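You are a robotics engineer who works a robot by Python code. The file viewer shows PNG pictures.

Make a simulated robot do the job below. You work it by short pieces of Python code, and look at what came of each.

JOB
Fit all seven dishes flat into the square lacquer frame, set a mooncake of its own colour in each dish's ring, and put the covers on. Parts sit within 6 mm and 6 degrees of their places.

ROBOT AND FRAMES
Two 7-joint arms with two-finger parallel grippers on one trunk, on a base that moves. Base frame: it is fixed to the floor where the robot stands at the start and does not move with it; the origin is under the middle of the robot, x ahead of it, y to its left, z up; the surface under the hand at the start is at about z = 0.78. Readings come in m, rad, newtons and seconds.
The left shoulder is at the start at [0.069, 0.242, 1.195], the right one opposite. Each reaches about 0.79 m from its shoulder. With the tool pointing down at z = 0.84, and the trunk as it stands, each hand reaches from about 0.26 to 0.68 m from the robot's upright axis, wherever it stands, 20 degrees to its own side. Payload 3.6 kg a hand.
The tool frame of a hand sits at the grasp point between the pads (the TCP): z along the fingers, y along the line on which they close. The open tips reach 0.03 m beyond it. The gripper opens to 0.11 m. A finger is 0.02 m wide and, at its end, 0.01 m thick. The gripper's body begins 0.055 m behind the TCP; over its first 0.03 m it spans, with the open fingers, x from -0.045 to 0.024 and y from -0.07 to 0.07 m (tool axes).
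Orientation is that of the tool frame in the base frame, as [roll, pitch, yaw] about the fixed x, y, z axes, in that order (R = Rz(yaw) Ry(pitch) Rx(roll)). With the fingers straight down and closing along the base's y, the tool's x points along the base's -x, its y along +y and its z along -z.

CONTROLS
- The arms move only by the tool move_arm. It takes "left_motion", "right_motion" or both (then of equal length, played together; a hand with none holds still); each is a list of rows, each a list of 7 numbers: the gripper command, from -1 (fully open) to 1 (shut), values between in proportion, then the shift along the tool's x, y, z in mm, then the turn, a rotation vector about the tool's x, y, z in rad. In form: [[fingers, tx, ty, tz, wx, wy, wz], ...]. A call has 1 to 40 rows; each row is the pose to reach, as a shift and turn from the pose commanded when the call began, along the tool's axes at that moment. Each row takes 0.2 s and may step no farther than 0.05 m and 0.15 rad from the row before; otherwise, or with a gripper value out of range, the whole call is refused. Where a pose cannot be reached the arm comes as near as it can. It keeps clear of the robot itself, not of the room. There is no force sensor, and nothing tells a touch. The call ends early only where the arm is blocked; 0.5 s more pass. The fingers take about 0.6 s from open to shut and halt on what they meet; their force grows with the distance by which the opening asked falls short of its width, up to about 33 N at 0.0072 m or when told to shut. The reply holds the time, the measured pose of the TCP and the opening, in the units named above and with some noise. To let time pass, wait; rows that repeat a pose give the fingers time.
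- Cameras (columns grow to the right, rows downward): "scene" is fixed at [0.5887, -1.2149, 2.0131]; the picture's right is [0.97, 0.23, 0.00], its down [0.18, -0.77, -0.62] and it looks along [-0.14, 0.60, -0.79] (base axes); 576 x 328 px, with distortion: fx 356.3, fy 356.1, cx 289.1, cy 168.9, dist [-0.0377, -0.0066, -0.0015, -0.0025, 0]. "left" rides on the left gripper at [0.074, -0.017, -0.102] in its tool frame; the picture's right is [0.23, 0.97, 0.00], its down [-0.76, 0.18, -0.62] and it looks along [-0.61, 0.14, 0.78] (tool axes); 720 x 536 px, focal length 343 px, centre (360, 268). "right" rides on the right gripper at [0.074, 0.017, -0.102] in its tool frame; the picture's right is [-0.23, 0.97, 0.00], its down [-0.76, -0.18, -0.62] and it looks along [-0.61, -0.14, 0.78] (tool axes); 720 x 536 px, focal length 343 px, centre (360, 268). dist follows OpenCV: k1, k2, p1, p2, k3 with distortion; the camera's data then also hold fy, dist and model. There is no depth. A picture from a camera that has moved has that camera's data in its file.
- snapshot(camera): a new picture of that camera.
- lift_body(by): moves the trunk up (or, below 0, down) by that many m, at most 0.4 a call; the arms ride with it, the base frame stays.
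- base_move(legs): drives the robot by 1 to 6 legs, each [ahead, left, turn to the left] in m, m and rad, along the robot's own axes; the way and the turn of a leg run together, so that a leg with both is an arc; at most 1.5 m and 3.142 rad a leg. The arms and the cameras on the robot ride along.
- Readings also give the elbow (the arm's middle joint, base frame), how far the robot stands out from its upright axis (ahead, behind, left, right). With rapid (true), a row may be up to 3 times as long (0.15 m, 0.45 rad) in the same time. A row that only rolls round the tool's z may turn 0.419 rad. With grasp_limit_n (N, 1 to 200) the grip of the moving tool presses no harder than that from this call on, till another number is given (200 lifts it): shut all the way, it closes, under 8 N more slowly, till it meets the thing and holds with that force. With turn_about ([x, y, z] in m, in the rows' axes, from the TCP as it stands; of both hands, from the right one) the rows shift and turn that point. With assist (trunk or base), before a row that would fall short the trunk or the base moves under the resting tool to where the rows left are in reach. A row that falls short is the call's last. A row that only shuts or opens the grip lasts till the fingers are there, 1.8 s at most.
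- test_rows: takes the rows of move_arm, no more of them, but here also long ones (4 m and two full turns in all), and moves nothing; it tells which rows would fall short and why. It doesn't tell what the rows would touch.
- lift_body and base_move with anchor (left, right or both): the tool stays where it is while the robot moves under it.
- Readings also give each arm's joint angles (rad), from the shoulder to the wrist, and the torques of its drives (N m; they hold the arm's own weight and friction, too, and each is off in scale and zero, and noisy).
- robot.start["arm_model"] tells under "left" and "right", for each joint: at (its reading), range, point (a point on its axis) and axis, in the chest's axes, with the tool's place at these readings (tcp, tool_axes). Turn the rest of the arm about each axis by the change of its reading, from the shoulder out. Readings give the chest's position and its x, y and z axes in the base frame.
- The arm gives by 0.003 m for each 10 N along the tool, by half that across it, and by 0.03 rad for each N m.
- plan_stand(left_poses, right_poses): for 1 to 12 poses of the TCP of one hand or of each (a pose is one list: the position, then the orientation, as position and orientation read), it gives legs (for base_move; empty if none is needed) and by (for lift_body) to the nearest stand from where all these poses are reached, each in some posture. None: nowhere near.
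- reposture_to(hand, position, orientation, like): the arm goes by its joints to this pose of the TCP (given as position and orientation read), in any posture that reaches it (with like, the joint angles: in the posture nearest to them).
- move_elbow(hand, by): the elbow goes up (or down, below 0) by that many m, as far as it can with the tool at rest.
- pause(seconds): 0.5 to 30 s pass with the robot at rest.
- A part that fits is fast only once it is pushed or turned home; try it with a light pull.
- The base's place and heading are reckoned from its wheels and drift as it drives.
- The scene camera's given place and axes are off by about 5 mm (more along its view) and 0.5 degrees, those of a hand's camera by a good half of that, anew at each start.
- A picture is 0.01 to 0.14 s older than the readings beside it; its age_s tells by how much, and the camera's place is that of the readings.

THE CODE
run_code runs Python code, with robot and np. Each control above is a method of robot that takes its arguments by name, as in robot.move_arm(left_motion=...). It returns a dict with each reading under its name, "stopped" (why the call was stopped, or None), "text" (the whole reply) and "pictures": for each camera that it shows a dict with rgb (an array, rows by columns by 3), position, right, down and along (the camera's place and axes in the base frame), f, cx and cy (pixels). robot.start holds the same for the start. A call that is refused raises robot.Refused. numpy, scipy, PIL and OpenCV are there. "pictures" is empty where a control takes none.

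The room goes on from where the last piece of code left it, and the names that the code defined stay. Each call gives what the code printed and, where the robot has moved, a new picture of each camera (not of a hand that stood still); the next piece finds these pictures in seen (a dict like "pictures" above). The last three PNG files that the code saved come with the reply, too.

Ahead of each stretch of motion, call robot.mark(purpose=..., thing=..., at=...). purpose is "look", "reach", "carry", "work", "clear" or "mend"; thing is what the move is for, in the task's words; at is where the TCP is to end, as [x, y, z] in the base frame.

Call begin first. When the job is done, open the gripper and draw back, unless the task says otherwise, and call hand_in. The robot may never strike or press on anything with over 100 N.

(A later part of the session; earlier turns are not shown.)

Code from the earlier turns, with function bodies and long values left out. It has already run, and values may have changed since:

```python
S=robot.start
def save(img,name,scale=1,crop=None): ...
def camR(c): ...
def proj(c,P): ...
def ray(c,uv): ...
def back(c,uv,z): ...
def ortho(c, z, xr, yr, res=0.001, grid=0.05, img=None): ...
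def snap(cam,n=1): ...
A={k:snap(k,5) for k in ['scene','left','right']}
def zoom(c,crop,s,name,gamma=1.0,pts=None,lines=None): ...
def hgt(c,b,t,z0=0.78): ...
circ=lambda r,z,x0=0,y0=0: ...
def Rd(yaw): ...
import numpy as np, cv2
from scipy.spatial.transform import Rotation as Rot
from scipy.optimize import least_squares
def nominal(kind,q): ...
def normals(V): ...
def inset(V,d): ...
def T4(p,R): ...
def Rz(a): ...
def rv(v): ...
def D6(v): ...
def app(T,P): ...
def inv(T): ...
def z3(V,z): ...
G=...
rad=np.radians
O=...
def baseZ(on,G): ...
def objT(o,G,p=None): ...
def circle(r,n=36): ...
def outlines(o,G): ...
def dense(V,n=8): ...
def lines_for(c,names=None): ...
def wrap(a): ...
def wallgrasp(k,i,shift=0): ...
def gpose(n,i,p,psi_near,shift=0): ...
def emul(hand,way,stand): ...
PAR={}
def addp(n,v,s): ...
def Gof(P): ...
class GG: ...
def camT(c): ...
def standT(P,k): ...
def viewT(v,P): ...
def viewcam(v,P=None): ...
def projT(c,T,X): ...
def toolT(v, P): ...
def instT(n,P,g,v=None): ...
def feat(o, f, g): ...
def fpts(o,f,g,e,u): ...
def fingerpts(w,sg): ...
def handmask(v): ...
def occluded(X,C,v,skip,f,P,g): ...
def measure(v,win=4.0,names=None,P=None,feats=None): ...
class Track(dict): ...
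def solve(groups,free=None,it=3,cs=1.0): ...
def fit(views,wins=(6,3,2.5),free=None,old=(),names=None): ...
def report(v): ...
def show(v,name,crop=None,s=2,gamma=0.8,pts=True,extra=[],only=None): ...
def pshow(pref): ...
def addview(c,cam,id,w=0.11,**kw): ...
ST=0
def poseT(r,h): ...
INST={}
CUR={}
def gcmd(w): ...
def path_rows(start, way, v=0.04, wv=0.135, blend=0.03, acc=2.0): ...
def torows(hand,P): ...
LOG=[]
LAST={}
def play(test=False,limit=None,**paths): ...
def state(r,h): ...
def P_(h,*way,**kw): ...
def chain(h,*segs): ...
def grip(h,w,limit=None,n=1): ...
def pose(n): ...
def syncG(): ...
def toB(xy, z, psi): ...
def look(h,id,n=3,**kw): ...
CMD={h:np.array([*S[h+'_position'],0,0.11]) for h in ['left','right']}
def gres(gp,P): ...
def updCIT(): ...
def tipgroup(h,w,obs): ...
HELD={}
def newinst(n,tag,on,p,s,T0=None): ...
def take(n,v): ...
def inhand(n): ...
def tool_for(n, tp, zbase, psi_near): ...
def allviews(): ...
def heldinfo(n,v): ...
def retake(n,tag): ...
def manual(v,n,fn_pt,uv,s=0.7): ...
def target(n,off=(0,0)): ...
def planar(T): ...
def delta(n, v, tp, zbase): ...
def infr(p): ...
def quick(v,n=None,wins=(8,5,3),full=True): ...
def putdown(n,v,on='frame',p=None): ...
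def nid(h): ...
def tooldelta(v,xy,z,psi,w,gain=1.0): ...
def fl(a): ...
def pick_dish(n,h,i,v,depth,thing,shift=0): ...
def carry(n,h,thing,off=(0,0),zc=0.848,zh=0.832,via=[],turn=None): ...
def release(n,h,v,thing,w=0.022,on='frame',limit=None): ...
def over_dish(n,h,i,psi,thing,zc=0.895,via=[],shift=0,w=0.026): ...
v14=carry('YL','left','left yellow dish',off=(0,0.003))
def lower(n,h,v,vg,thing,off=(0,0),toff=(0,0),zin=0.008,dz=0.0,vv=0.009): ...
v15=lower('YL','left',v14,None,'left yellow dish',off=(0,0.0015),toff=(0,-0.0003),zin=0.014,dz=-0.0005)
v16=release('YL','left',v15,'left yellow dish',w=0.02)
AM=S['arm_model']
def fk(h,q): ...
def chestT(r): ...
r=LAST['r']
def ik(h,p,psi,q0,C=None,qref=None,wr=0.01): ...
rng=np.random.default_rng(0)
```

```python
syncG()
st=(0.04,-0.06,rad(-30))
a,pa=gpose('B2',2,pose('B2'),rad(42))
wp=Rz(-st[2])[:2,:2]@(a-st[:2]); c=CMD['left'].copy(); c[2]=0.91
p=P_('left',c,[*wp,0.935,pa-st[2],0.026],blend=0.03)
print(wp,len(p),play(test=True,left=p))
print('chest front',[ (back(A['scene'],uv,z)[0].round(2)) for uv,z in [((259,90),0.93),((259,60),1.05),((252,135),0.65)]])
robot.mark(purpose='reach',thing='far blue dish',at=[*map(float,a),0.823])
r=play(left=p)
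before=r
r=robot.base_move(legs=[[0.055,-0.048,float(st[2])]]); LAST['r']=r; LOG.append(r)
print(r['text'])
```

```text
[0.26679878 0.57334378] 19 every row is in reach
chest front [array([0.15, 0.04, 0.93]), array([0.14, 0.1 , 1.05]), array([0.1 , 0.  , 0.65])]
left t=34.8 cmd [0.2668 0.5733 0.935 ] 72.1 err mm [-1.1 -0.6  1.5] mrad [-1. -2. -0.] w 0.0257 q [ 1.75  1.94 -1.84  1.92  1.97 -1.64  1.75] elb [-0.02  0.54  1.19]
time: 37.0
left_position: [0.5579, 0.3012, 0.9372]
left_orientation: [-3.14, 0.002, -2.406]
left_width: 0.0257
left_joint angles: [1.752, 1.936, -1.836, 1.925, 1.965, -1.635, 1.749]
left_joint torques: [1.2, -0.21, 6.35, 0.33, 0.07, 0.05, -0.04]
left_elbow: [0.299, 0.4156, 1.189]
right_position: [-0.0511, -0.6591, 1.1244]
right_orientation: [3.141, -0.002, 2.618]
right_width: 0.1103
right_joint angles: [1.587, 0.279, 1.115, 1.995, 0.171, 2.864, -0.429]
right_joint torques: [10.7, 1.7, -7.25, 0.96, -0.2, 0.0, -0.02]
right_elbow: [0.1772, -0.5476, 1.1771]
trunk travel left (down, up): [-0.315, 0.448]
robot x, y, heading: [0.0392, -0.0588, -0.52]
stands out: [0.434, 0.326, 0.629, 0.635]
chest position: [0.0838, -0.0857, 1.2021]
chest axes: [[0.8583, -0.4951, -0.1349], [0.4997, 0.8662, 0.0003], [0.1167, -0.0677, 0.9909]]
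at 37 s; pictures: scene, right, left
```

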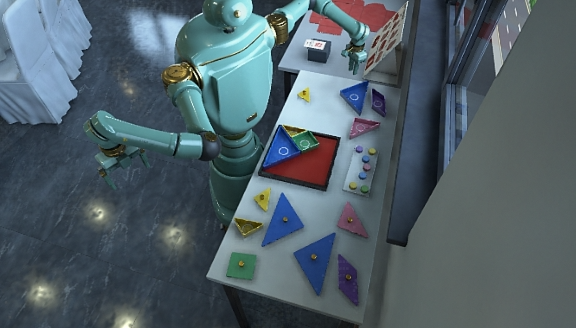

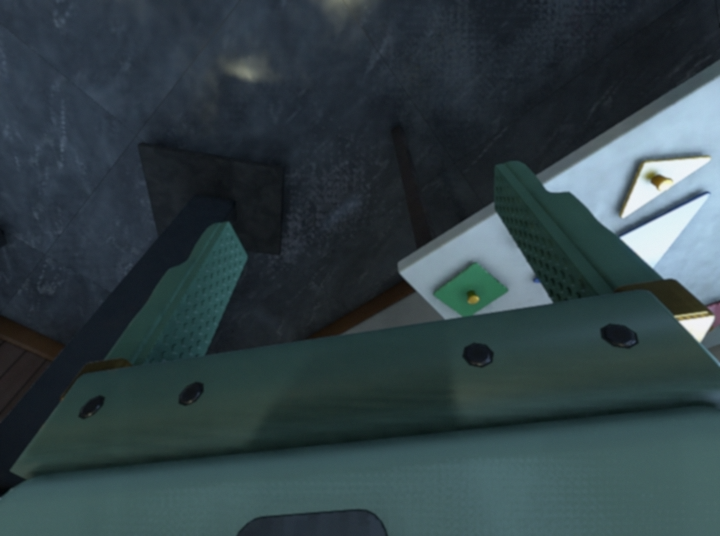

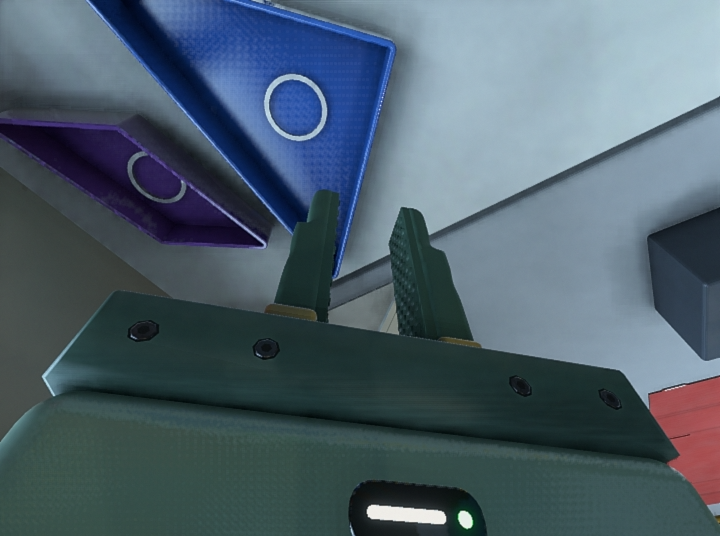

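```python
def rebase(before,after):
    yaw=lambda r:np.arctan2(-r['chest axes'][1][0],r['chest axes'][1][1])
    dy=wrap(yaw(after)-yaw(before)); R=Rz(dy)
    t=np.mean([np.array(after[k])-R@np.array(before[k]) for k in ['left_position','right_position','chest position']],0); t[2]=0
    for h in CMD: CMD[h][:3]=R@CMD[h][:3]+t; CMD[h][3]+=dy; state(after,h)
    print(dy,t)
rebase(before,r)
ST=1; addp('st1',np.zeros(6),np.array([0.01,0.01,0.02,0.0005,0.0005,0.0005]))
v17=look('left',nid('left')); w17=look('right',nid('right'))
fit([v17],wins=(14,8,5),free=lambda k:k=='st1'); print(PAR['st1'])
fit([w17],wins=(6,3),free=lambda k:k=='st1',old=[v17]); print(PAR['st1'])
quick(v17); report(w17); pshow('st'); pshow('he')
print('post foot',back(w17['c'],[(139,143),(283,167),(281,253),(215,205)],0.01).round(2),'table leg',back(w17['c'],[(396,125)],0).round(2))
show(v17,'a.png');show(w17,'b.png')
```

```text
left t=37.0 cmd [0.5588 0.3016 0.935 ] 42.1 err mm [-0.9 -0.4  2.2] mrad [ 0. -3.  1.] w 0.0257 q [ 1.75  1.94 -1.84  1.92  1.96 -1.64  1.75] elb [0.3  0.42 1.19]
right t=37.0 cmd [-0.0502 -0.6604  1.1256] -30.0 err mm [-0.9  1.3 -1.2] mrad [ 2.  1. -0.] w 0.1103 q [ 1.59  0.28  1.12  2.    0.17  2.86 -0.43] elb [ 0.18 -0.55  1.18]
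-0.5232516703015007 [ 0.0411875  -0.06171311  0.        ]
[-0.00093416 -0.00012315 -0.00477436  0.00038791 -0.00018223 -0.00033471]
[-0.00120068  0.00232624 -0.00705202 -0.00021784  0.00108308 -0.00067445]
L17 B2.rim:69(0.2) B2.ring:24(0.1) PU.rim:60(0.4) PU.ring:17(0.2)
vn [-0.1  0.3  0.1 -0.3 -0.2 -0.6]
R18 cYR.covT:12(0.4) cYR.covB:20(0.1) cYR.knobT:5(0.3) cB1.covT:8(0.1) cB1.covB:10(0.3) cGR.covT:14(0.5) cGR.covB:26(0.4) cGR.knobT:5(0.1) cGR.knobB:5(1.3)
st0 [-0.  0.  0. -0.  0. -0.] +- [0. 0. 0. 0. 0. 0.]
st1 [-1.8  0.3 -6.1  0.2 -0.1 -0.3] +- [0.6 0.7 0.9 0.4 0.5 0.4]

he.scene [ 3.5 -3.9 11.  -4.5  2.9  2.8] +- [3.6 3.1 5.9 1.7 2.3 2.6]
he.left [-2.4  0.  -3.1 -1.1  2.4 -4. ] +- [0.2 0.3 0.3 0.6 0.6 0.5]
he.right [ -0.1   1.3   3.7   3.6   4.1 -14.1] +- [0.3 0.4 0.5 1.7 1.5 1.3]

post foot [[-0.34 -1.45  0.01]
 [ 0.06 -1.15  0.01]
 [ 0.3  -1.47  0.01]
 [-0.02 -1.47  0.01]] table leg [[ 0.23 -0.76  0.  ]]
at 37 s; pictures: a.png, b.png
```

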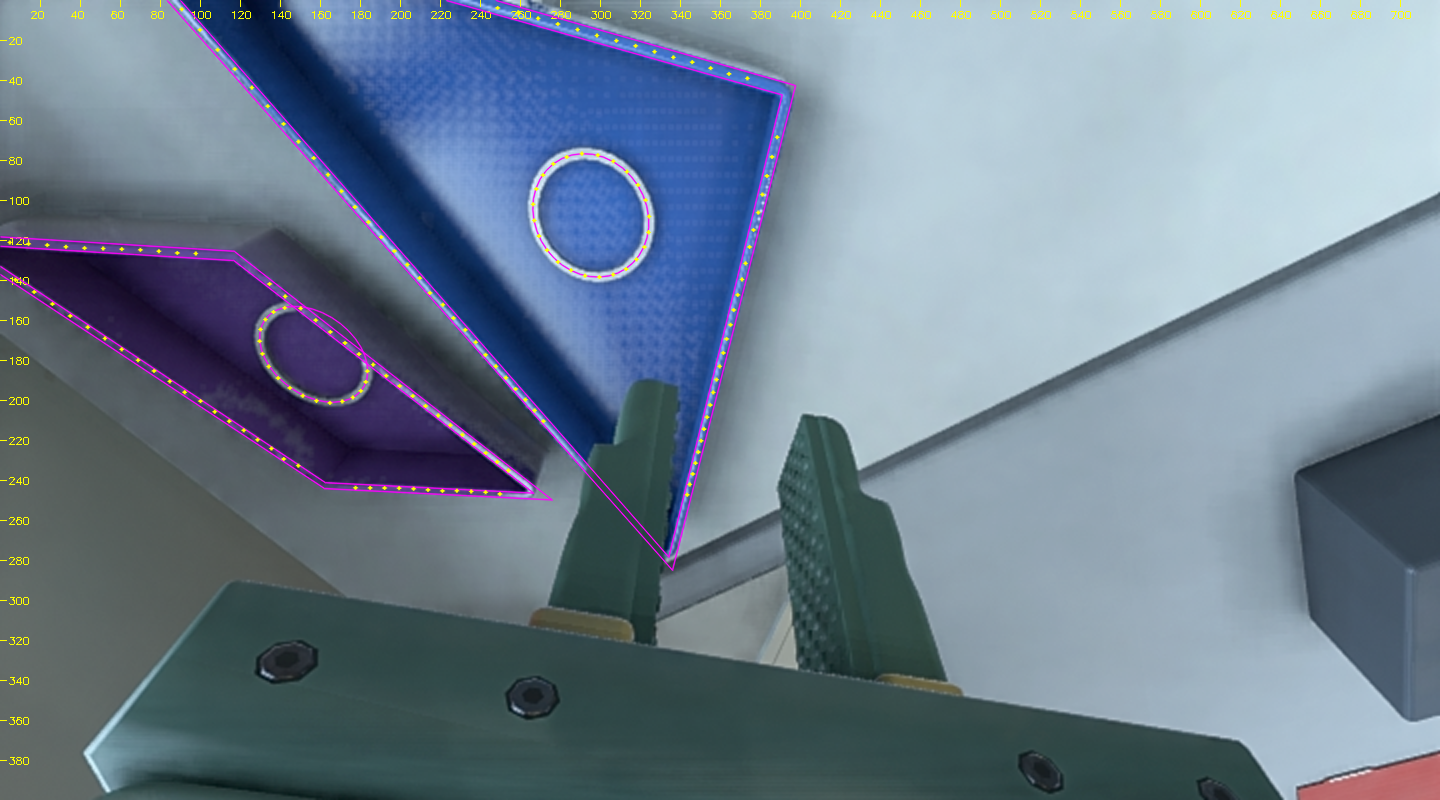

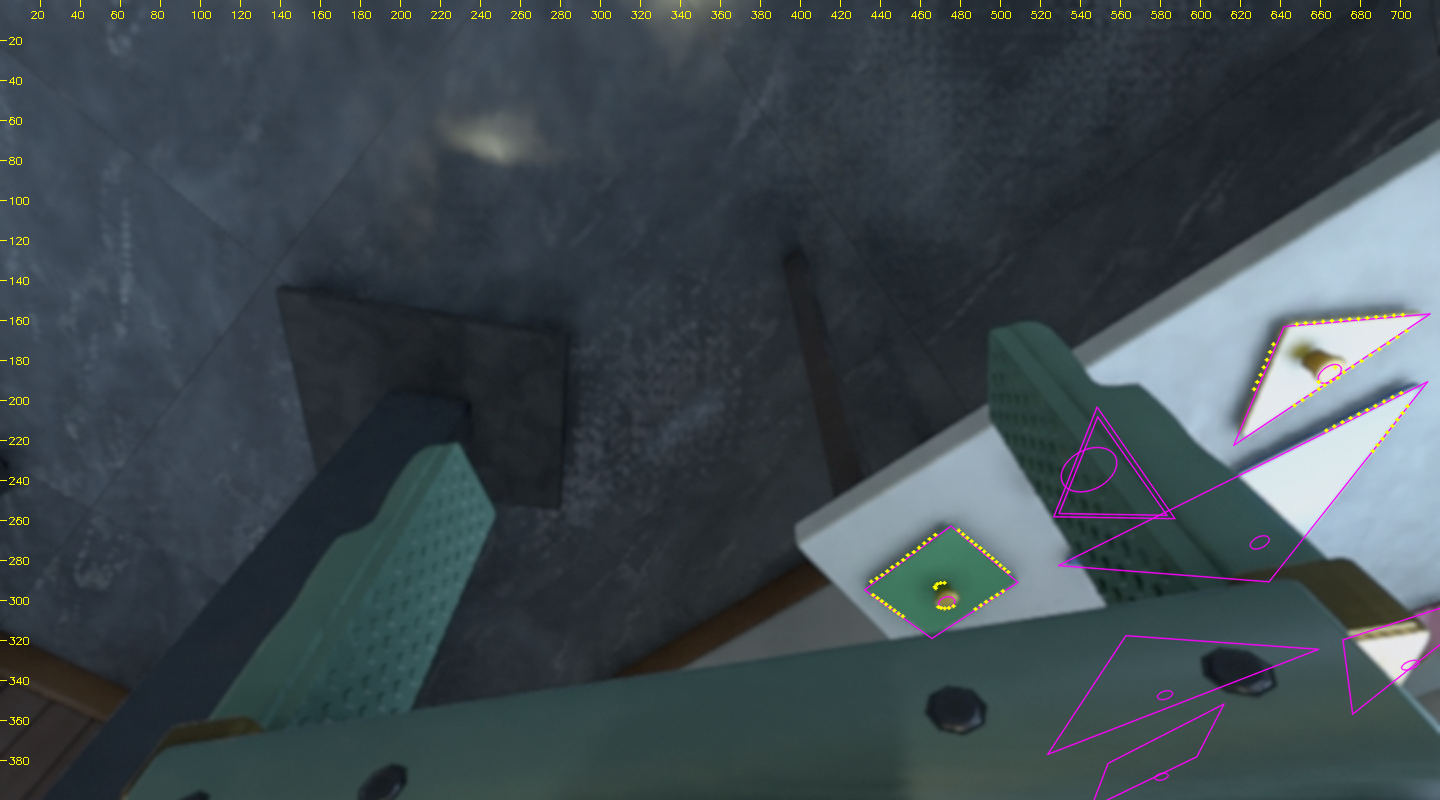

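```python
def pick_dish(n,h,i,v,depth,thing,shift=0):
    syncG(); a,pa=gpose(n,i,pose(n),CMD[h][3]+PAR['st%d'%ST][2],shift)
    e=tooldelta(v,a,G['zt']+G['H']-depth+0.03,pa,CMD[h][4],0.6); m=e.copy(); m[2]+=0.03
    robot.mark(purpose='reach',thing=thing,at=fl(e))
    play(**{h:P_(h,m,e,v=0.024,blend=0.01)}); grip(h,0.0)
    w=look(h,nid(h)); take(n,w); w['inst']=list(CUR.values()); quick(w,n,full=False); heldinfo(n,w); print('in hand',inhand(n)[:3,3].round(4)); return w
v18=pick_dish('B2','left',2,v17,0.018,'far blue dish')
v19=carry('B2','left','far blue dish',off=(0.002,-0.002),turn=rad(-90),zh=0.834)
print('in hand',inhand('B2')[:3,3].round(4)); pshow('st1')
show(v19,'a.png',gamma=0.7)
```

```text
tool shift [  -0.7    4.3 -113.1] 0.33 servo part [ 0.3 -0.1 -1.7  1.5]
left t=39.0 cmd [0.5581 0.3059 0.8219] 42.4 err mm [-0.9  1.8  2.4] mrad [ 2. -1.  3.] w 0.0257 q [ 1.69  1.78 -2.17  1.76  1.74 -1.13  1.6 ] elb [0.34 0.41 1.18]
left t=39.5 cmd [0.5581 0.3059 0.8219] 42.4 err mm [-0.7  1.6  2.8] mrad [ 1. -2.  0.] w 0.0031 q [ 1.69  1.78 -2.17  1.77  1.74 -1.13  1.6 ] elb [0.34 0.41 1.18]
L19 B2@hL19.rim:32(0.2) B2@hL19.ring:24(0.2) PU.rim:3(1.2)
vn [-0.2  0.4 -0.2 -0.3 -0.4 -0.4]
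held B2 d [  3.1   0.    1.1  -7.4 -16.9   5.2] +- [ 0.3  0.1  0.6  3.9 11.3  4.1] corner z [0.7849 0.7817 0.7837]
in hand [ 0.0082 -0.0531  0.0409]
left t=43.9 cmd [ 0.4534 -0.2465  0.8745] -47.7 err mm [-2.   1.1  0.1] mrad [-1. -7. -1.] w 0.0 q [ 1.59  0.3  -1.85  1.66  1.86 -1.51  1.53] elb [0.51 0.02 1.16]
L20 frame.foT:29(0.2) B1@pL5.rim:4(0.5) B2@hL20.ring:3(0.8) GR@pL10.rim:13(0.4) cB1.covT:11(0.5) mPU.cakeT:6(0.3) mPU.cakeB:12(0.3) mYa.cakeT:6(0.2) mYa.cakeB:11(0.2) mBa.cakeT:10(0.3) mBa.cakeB:12(0.2) mPK.cakeB:6(0.3)
vn [ 0.  -0.1  0.3  0.3 -0.1 -0.2]
held B2 d [-1.9 -0.1  1.3 -0.5  5.6  0. ] +- [ 0.6  0.8  0.8 19.9 19.8 10. ] corner z [0.8368 0.833  0.8361]
at [  1.8 -83.   89.8] target [  0.  -79.9  90. ]
in hand [ 0.0069 -0.0544  0.0396]
st1 [-1.3  0.2 -5.5  0.2  0.2 -0.3] +- [0.5 0.6 0.7 0.3 0.4 0.4]
at 44 s; pictures: scene, left, a.png
```

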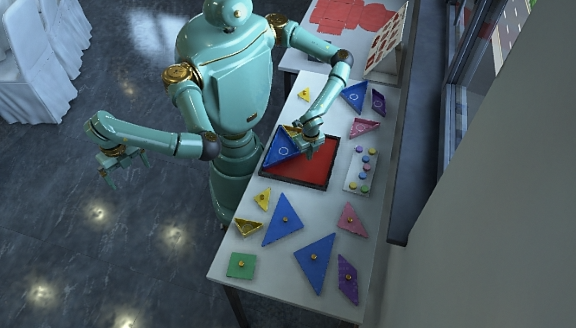

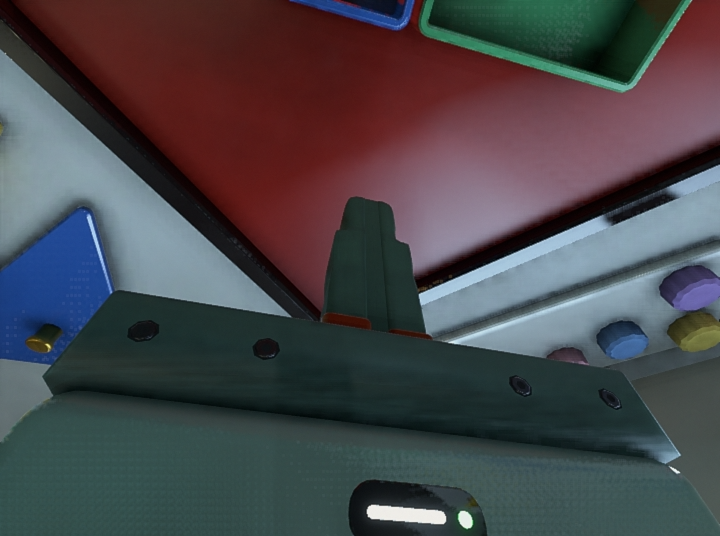

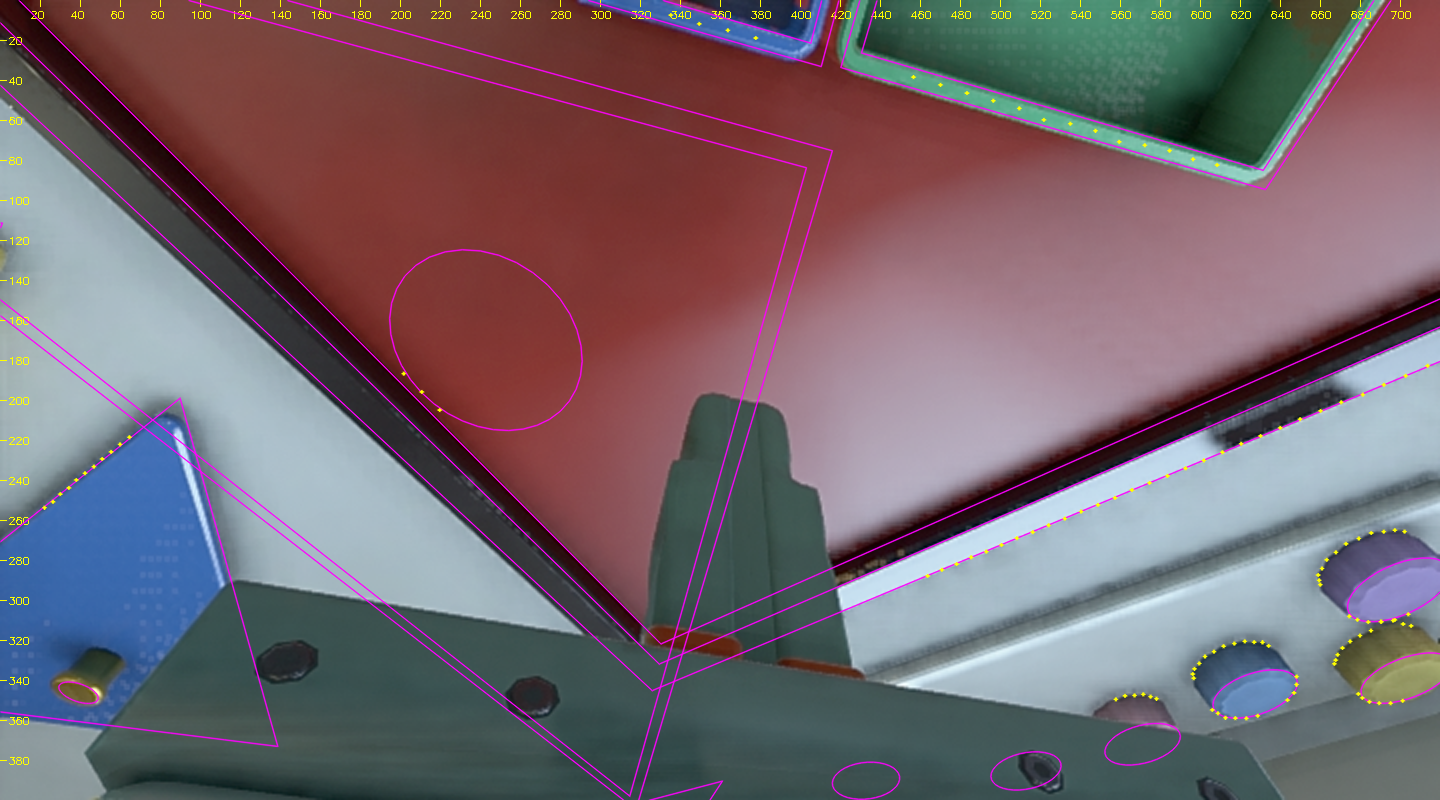

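```python
v19['off']=True; v18['off']=True
CUR['B2']='B2'; HELD.clear()
sc=snap('scene',5)
vs2=addview(sc,'scene','S1'); 
zoom(sc,(280,50,410,190),8,'a.png',0.8)
zoom(A['scene'],(280,50,410,190),8,'b.png',0.8)
show(v18,'c.png',gamma=0.7)
for x in LOG[-4:]: print(x['time'],x['left_width'],x['left_position'],x['left_joint torques'])
print(LOG[-1]['text'])
```

```text
37.0 0.0257 [0.5579, 0.3012, 0.9372] [1.2, -0.21, 6.35, 0.33, 0.07, 0.05, -0.04]
39.0 0.0257 [0.5572, 0.3077, 0.8243] [1.2, -0.53, 5.64, 0.04, -0.02, 0.16, -0.02]
39.5 0.0031 [0.5574, 0.3075, 0.8247] [2.19, 0.47, 5.66, -0.51, 0.31, 0.13, -0.06]
43.9 0.0 [0.4514, -0.2454, 0.8746] [13.37, -0.47, 6.25, 0.4, 0.06, 0.15, 0.01]
time: 43.9
left_position: [0.4514, -0.2454, 0.8746]
left_orientation: [3.137, 0.005, 2.308]
left_width: 0.0
left_joint angles: [1.588, 0.305, -1.852, 1.663, 1.859, -1.511, 1.529]
left_joint torques: [13.37, -0.47, 6.25, 0.4, 0.06, 0.15, 0.01]
left_elbow: [0.5136, 0.0223, 1.1564]
right_position: [-0.0507, -0.6598, 1.1247]
right_orientation: [3.141, -0.002, 2.618]
right_width: 0.1103
right_joint angles: [1.588, 0.279, 1.115, 1.995, 0.171, 2.864, -0.429]
right_joint torques: [11.01, 2.29, -7.14, 1.0, -0.19, 0.01, -0.05]
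right_elbow: [0.175, -0.5463, 1.1754]
left joints allow a turn about the tool's z of: [4.538, -1.571]
trunk travel left (down, up): [-0.315, 0.448]
robot x, y, heading: [0.0392, -0.0586, -0.52]
stands out: [0.501, 0.326, 0.374, 0.635]
chest position: [0.083, -0.0843, 1.2016]
chest axes: [[0.8585, -0.4946, -0.135], [0.4992, 0.8665, 0.0003], [0.1169, -0.0676, 0.9908]]
at 44 s; pictures: a.png, b.png, c.png
```

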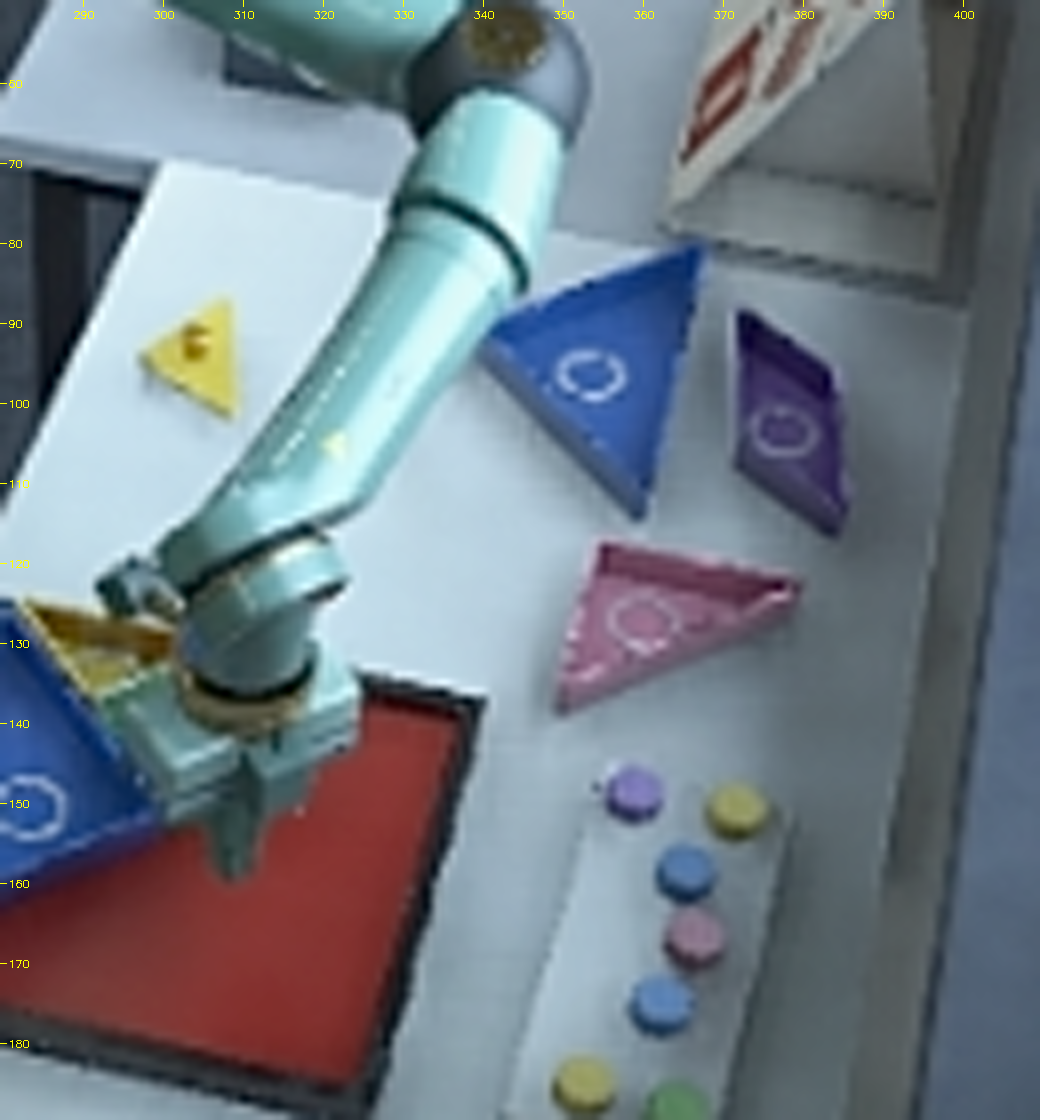

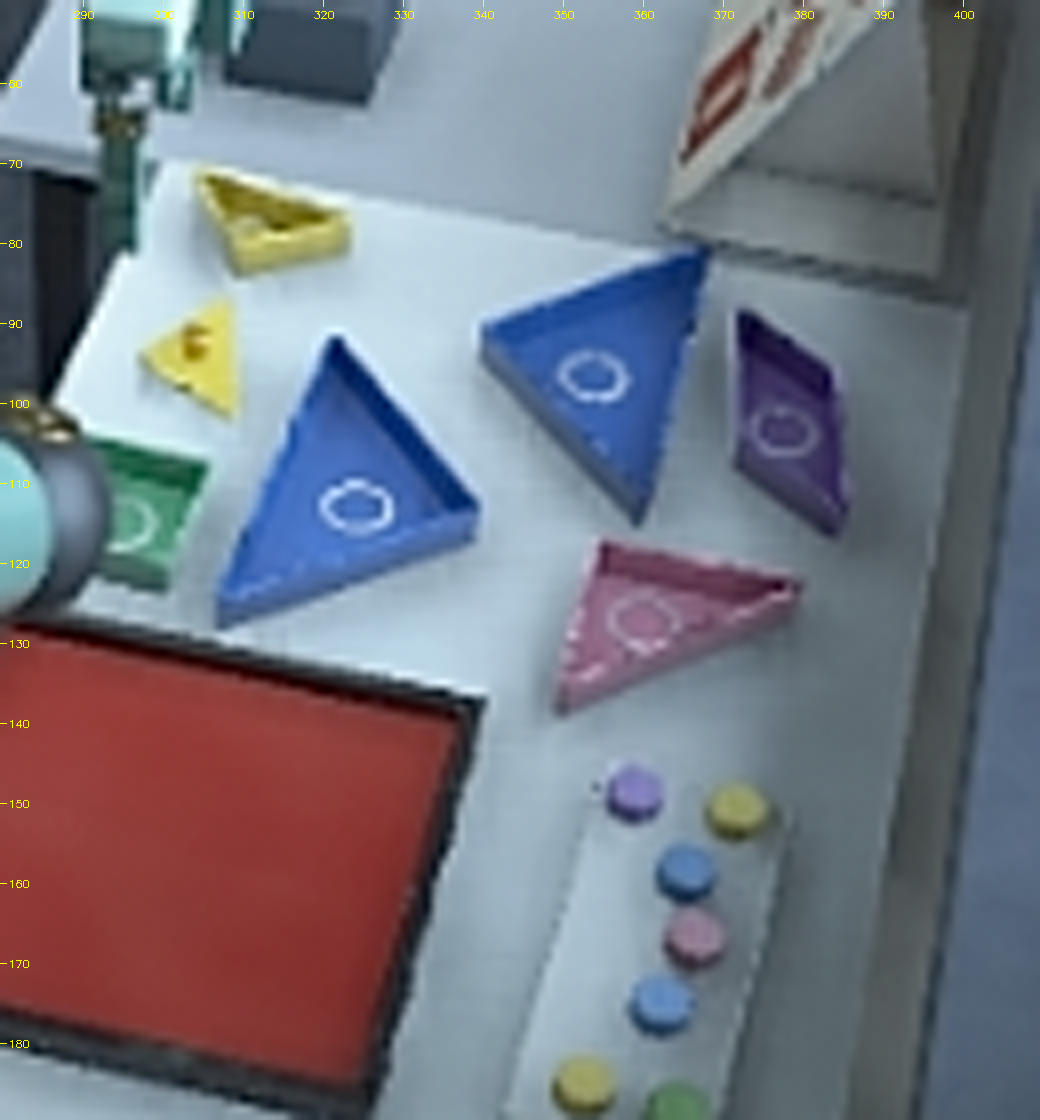

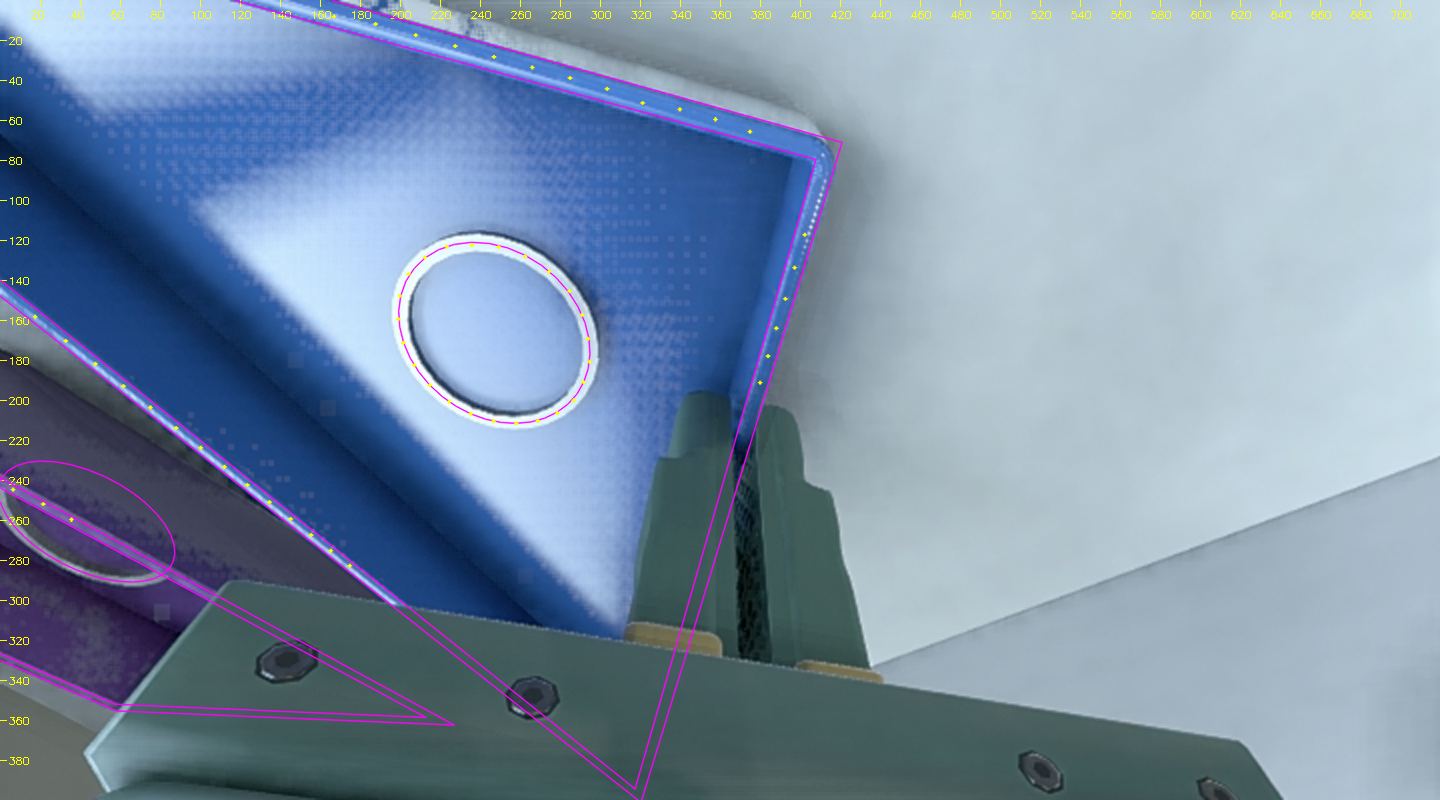

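```python
newinst('B2','again','table',PAR['o.B2'].copy()+[-0.002,0.002,0],np.array([.004,.004,.03]))
_mark=robot.mark
def over_dish(n,h,i,psi,thing,zc=0.895,via=[],shift=0,w=0.026,purpose='reach'):
    syncG(); a,pa=gpose(n,i,pose(n),rad(psi),shift); c=CMD[h].copy(); c[2]=zc
    e=np.r_[toB(a,0.872,pa),w]; ov=e.copy(); ov[2]=zc
    p=P_(h,c,*via,ov,e,blend=0.025); t=play(test=True,**{h:p})
    if 'every row' not in t: print(t); raise RuntimeError('reach')
    robot.mark(purpose=purpose,thing=thing,at=fl(e-[0,0,0.047,0,0]))
    play(**{h:p}); x=look(h,nid(h)); quick(x,n); print(n,pose(n).round(4)); return x
v20=over_dish('B2','left',2,42,'far blue dish',zc=0.885,purpose='mend')
print(PAR['o.B2'])
show(v20,'a.png')
```

```text
left t=48.0 cmd [0.5556 0.308  0.8716] 42.4 err mm [-0.9  1.3  1.5] mrad [ 4. -2.  4.] w 0.0257 q [ 1.71  1.88 -2.02  1.85  1.82 -1.35  1.64] elb [0.31 0.42 1.19]
L21 B2@again.rim:56(0.2) B2@again.ring:24(0.2) PU.rim:24(0.2) PU.ring:13(0.1)
vn [-0.3  0.3  0.  -0.  -0.4 -0.5]
B2 [0.5857 0.2603 3.1012]
[0.58791212 0.25840678 3.08936634]
at 48 s; pictures: scene, left, a.png
```

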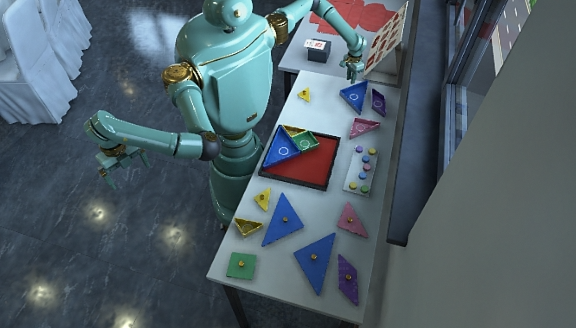

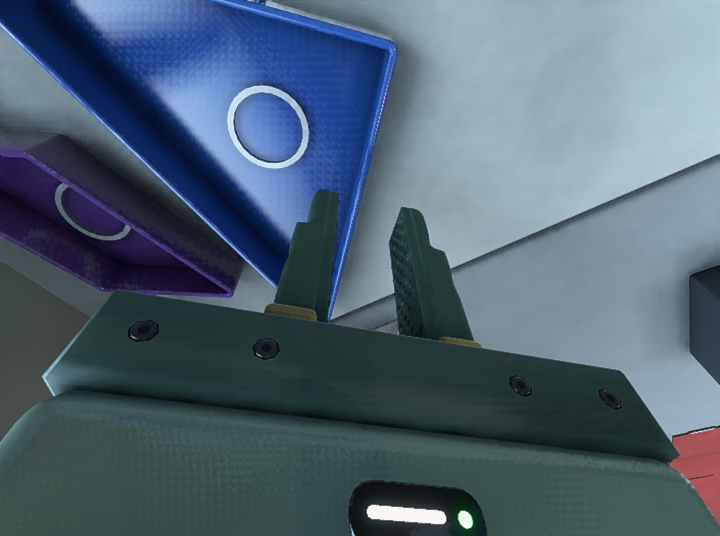

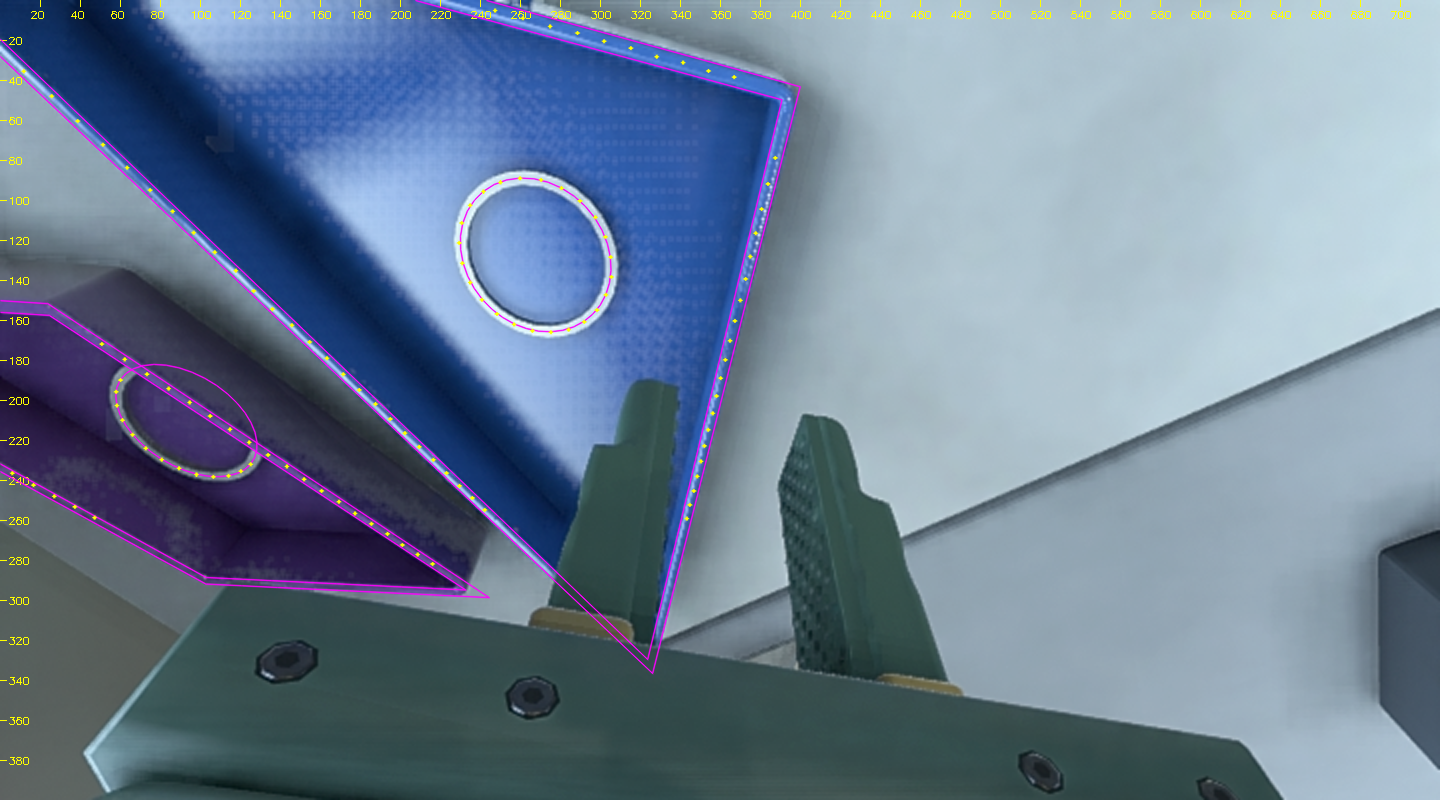

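```python
def pick_dish(n,h,i,v,depth,thing,shift=0,purpose='reach'):
    syncG(); a,pa=gpose(n,i,pose(n),CMD[h][3]+PAR['st%d'%ST][2],shift)
    e=tooldelta(v,a,G['zt']+G['H']-depth+0.03,pa,CMD[h][4],1.0); m=e.copy(); m[2]+=0.03
    robot.mark(purpose=purpose,thing=thing,at=fl(e))
    play(**{h:P_(h,m,e,v=0.024,blend=0.01)}); grip(h,0.0)
    w=look(h,nid(h)); take(n,w); w['inst']=list(CUR.values()); quick(w,n,full=False); heldinfo(n,w); print('in hand',inhand(n)[:3,3].round(4)); return w
def testlift(n,h,thing,dz=0.012,dwell=2):
    c=CMD[h].copy(); robot.mark(purpose='carry',thing=thing,at=fl(c+[0,0,dz,0,0]))
    rows=[c]*dwell+[c+[0,0,dz*f,0,0] for f in (0.15,0.45,0.8,1)]
    play(**{h:rows}); i=nid(h); retake(n,i); w=look(h,i); quick(w,n,full=False); heldinfo(n,w); print('in hand',inhand(n)[:3,3].round(4)); return w
v21=pick_dish('B2','left',2,v20,0.021,'far blue dish',purpose='mend')
v22=testlift('B2','left','far blue dish')
show(v21,'a.png');show(v22,'b.png')
```

```text
tool shift [ -0.4  -2.9 -53.2] 0.76 servo part [ 0.5 -2.4 -1.3  1. ]
left t=49.2 cmd [0.5552 0.3051 0.8185] 43.1 err mm [-1.9  1.1  1.2] mrad [ 1.  1. -3.] w 0.0257 q [ 1.66  1.76 -2.17  1.76  1.73 -1.09  1.61] elb [0.35 0.4  1.19]
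left t=49.8 cmd [0.5552 0.3051 0.8185] 43.1 err mm [-1.9  1.1  1.7] mrad [-0. -0. -3.] w 0.0032 q [ 1.66  1.76 -2.17  1.76  1.73 -1.09  1.61] elb [0.34 0.4  1.19]
L22 B2@hL22.rim:30(0.3) B2@hL22.ring:24(0.3)
vn [ 0. -0. -0. -0. -0. -0.]
held B2 d [ 0.9  1.3  1.8 -6.6 -3.2  4. ] +- [ 0.4  0.2  0.6  4.  12.5  4.3] corner z [0.784  0.7827 0.7845]
in hand [ 0.0069 -0.0533  0.0376]
left t=51.5 cmd [0.5552 0.3051 0.8305] 43.1 err mm [-2.1  0.9  1.6] mrad [ 1. -2. -3.] w 0.0031 q [ 1.66  1.79 -2.13  1.78  1.74 -1.15  1.62] elb [0.34 0.41 1.19]
L23 B2@hL23.rim:30(0.2) B2@hL23.ring:24(0.2) PU.rim:5(0.1) PU.ring:3(0.2)
vn [ 0.1  0.1  0.1 -0.   0.2  0. ]
held B2 d [  0.4   0.1   0.4  -4.  -14.    1.7] +- [0.3 0.1 0.5 3.7 8.8 3.7] corner z [0.796  0.7927 0.7954]
in hand [ 0.0072 -0.0531  0.0373]
at 51 s; pictures: scene, left, a.png, b.png
```

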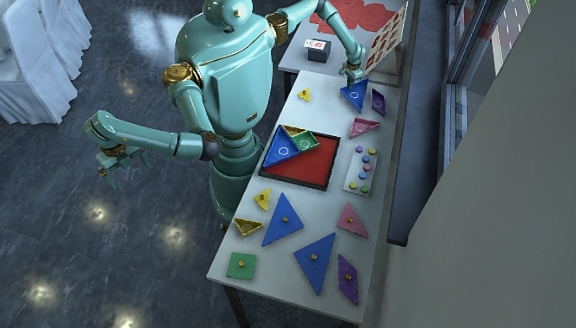

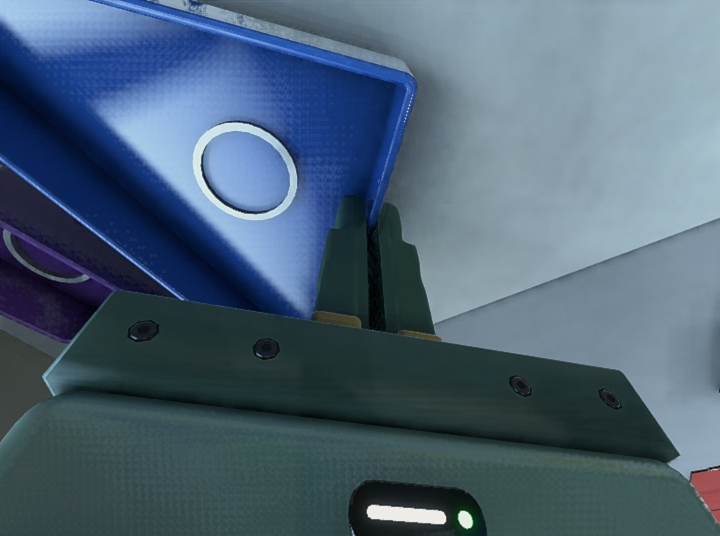

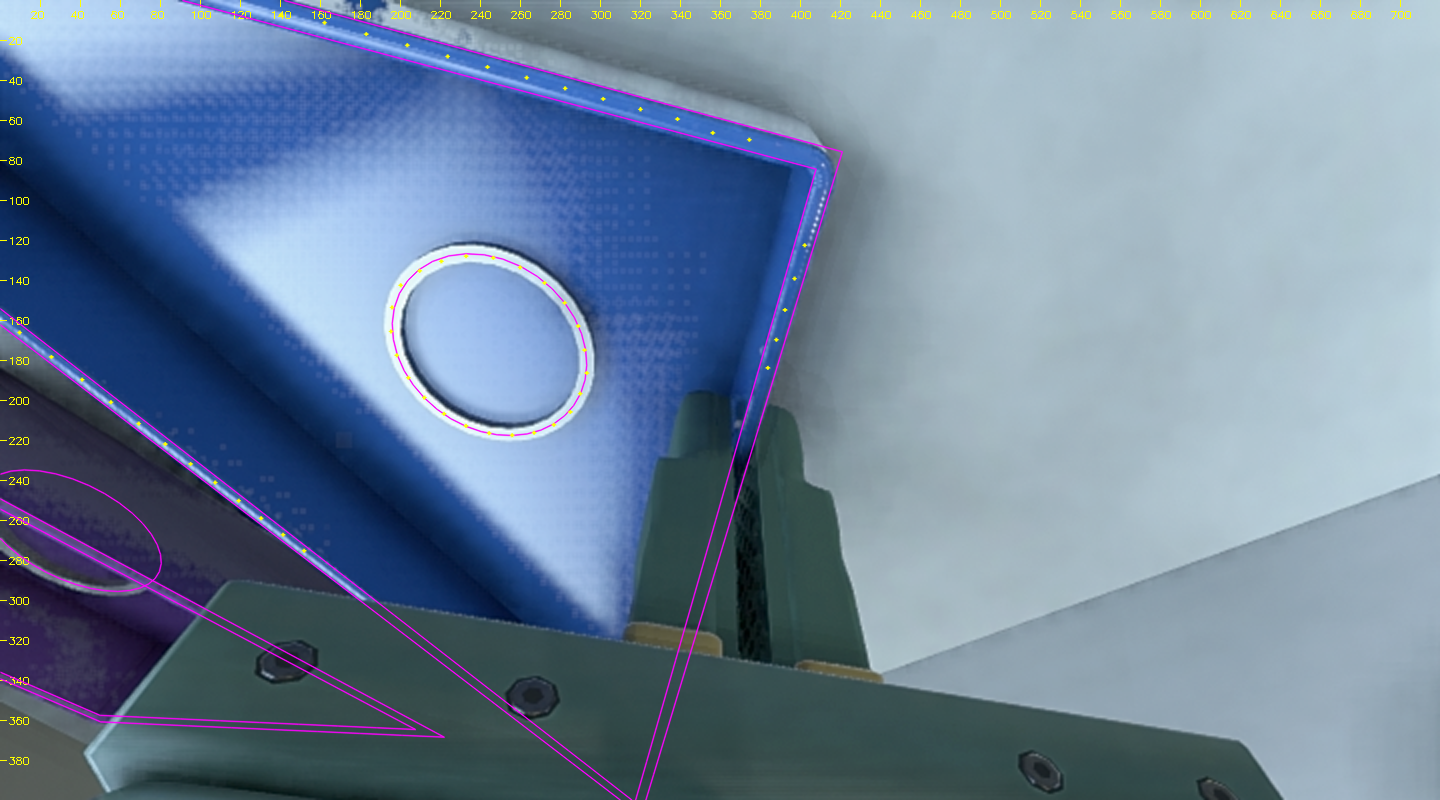

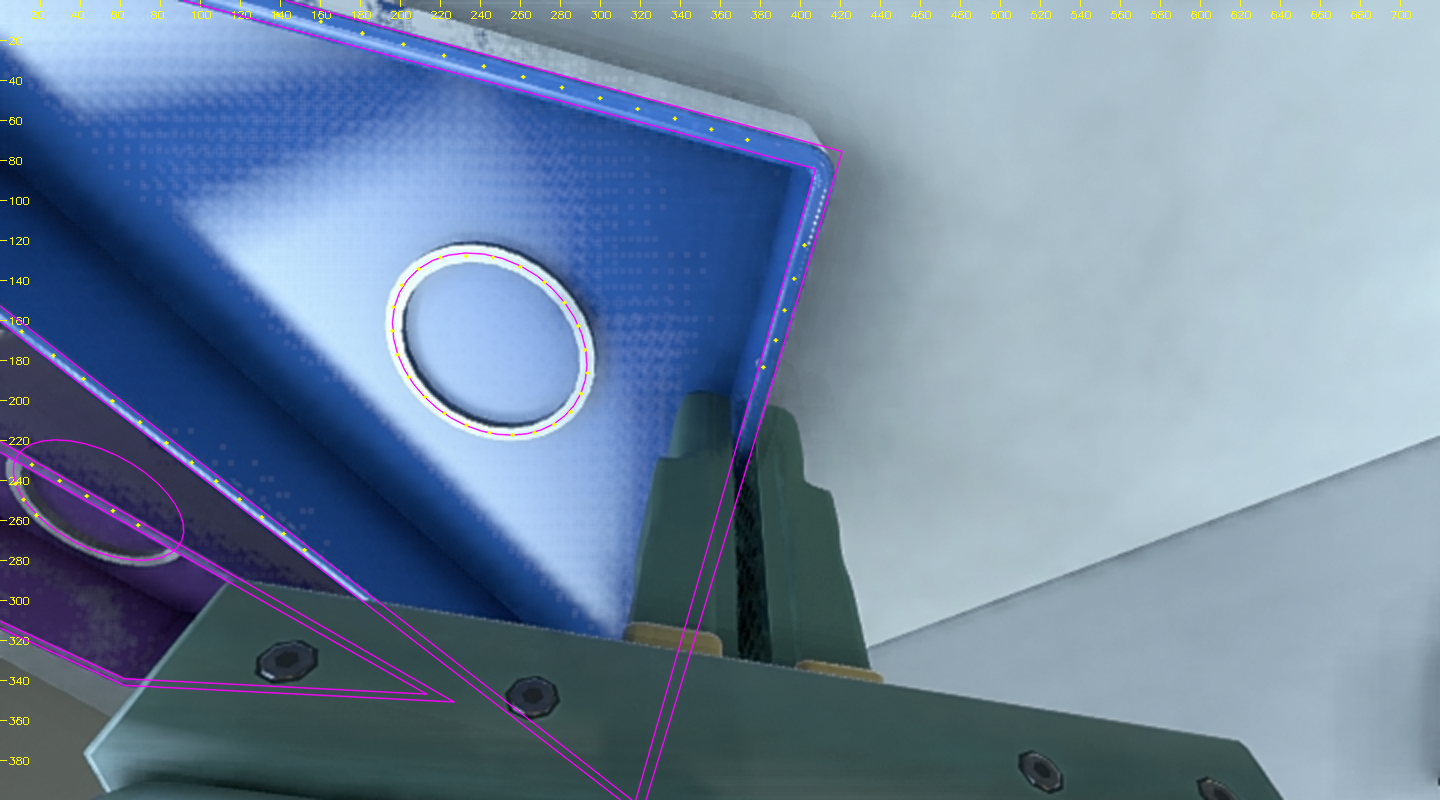

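```python
GT0={}
def take2(n,v,on='table'):
    # the thing still rests on its support in view v: planar fit, then carry that over into the hand
    p=pose(n) if INST[CUR[n]]['on']!='hand' else planar(instT(CUR[n],PAR,Gof(PAR),v))
    if O[n]['k']=='C': p[2]=0
    newinst(n,'g'+v['id'],on,p,np.array([.004,.004,.04 if O[n]['k']!='C' else 1e-6])); v['inst']=list(CUR.values()); quick(v,n,full=False)
    GT0[n]=inv(toolT(v,PAR))@instT(CUR[n],PAR,Gof(PAR)); HELD[v['cam']]=n; retake(n,v['id']+'x'); print('in hand',GT0[n][:3,3].round(4))
def retake(n,tag):
    s=np.array([.001,.001,.001,.006,.006,.008]) if O[n]['k']!='C' else np.array([.001,.001,.0005,1e-5,1e-5,1e-6])
    return newinst(n,'h'+tag,'hand',np.zeros(6),s,GT0[n])
take2('B2',v21); v22['off']=True
def carry(n,h,thing,off=(0,0),zc=0.848,zh=0.833,via=[],turn=None,v=0.034):
    syncG(); c0=CMD[h].copy(); sy=PAR['st%d'%ST][2]; tp=target(n,off)
    b,zb,pb=tool_for(n,tp,zh,c0[3]+sy+(turn or 0)); e=np.r_[toB(b,zb,pb),0]; up=c0.copy(); up[2]=e[2]+zc-zh; ov=e.copy(); ov[2]=up[2]
    p=P_(h,up,*via,ov,e,v=v,blend=0.02,acc=3); t=play(test=True,**{h:p})
    if 'every row' not in t: print(t); raise RuntimeError('reach')
    robot.mark(purpose='carry',thing=thing,at=fl(e-[0,0,zh-G['zt']-G['Ff'],0,0]))
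    r=play(**{h:p})
    if r[h+'_width']<0.001: raise RuntimeError('lost')
    i=nid(h); retake(n,i); w=look(h,i); quick(w,n); T=heldinfo(n,w)
    print('at',infr(planar(T)).round(1),'target',infr(target(n)).round(1)); return w
v23=carry('B2','left','far blue dish',off=(0.002,-0.002),turn=rad(-90),zh=0.834)
pshow('st1')
show(v23,'a.png',gamma=0.7)
```

```text
L22 B2@gL22.rim:30(0.4) B2@gL22.ring:24(0.2)
vn [ 0.  -0.6  0.8  0.5  0.4  0.3]
in hand [ 0.0065 -0.0535  0.0384]
left t=56.3 cmd [ 0.4523 -0.245   0.8719] -47.8 err mm [ 0.3 -0.3  0.6] mrad [  4. -11.  -2.] w 0.0031 q [ 1.58  0.31 -1.84  1.67  1.85 -1.53  1.54] elb [0.52 0.02 1.15]
L24 frame.foT:28(0.1) B1@pL5.rim:5(0.1) B2@hL24.rim:30(0.2) B2@hL24.ring:24(0.2) GR@pL10.rim:15(0.6) cB1.covT:11(0.4) mPU.cakeT:5(0.2) mPU.cakeB:12(0.3) mYa.cakeT:8(0.3) mYa.cakeB:11(0.1) mBa.cakeT:12(0.3) mBa.cakeB:12(0.2) mPK.cakeB:6(0.3)
vn [ 0.2 -0.1  0.1  0.2  0.1 -0.3]
held B2 d [ 0.2 -0.1 -0.3 -5.   0.4 -6.8] +- [0.2 0.2 0.4 3.2 5.1 3.3] corner z [0.8343 0.832  0.8348]
at [  3.1 -80.9  89.4] target [ -0.  -79.9  90. ]
st1 [-1.4  0.3 -5.7 -0.1 -0.2 -0.1] +- [0.4 0.5 0.7 0.3 0.4 0.4]
at 56 s; pictures: scene, left, a.png
```

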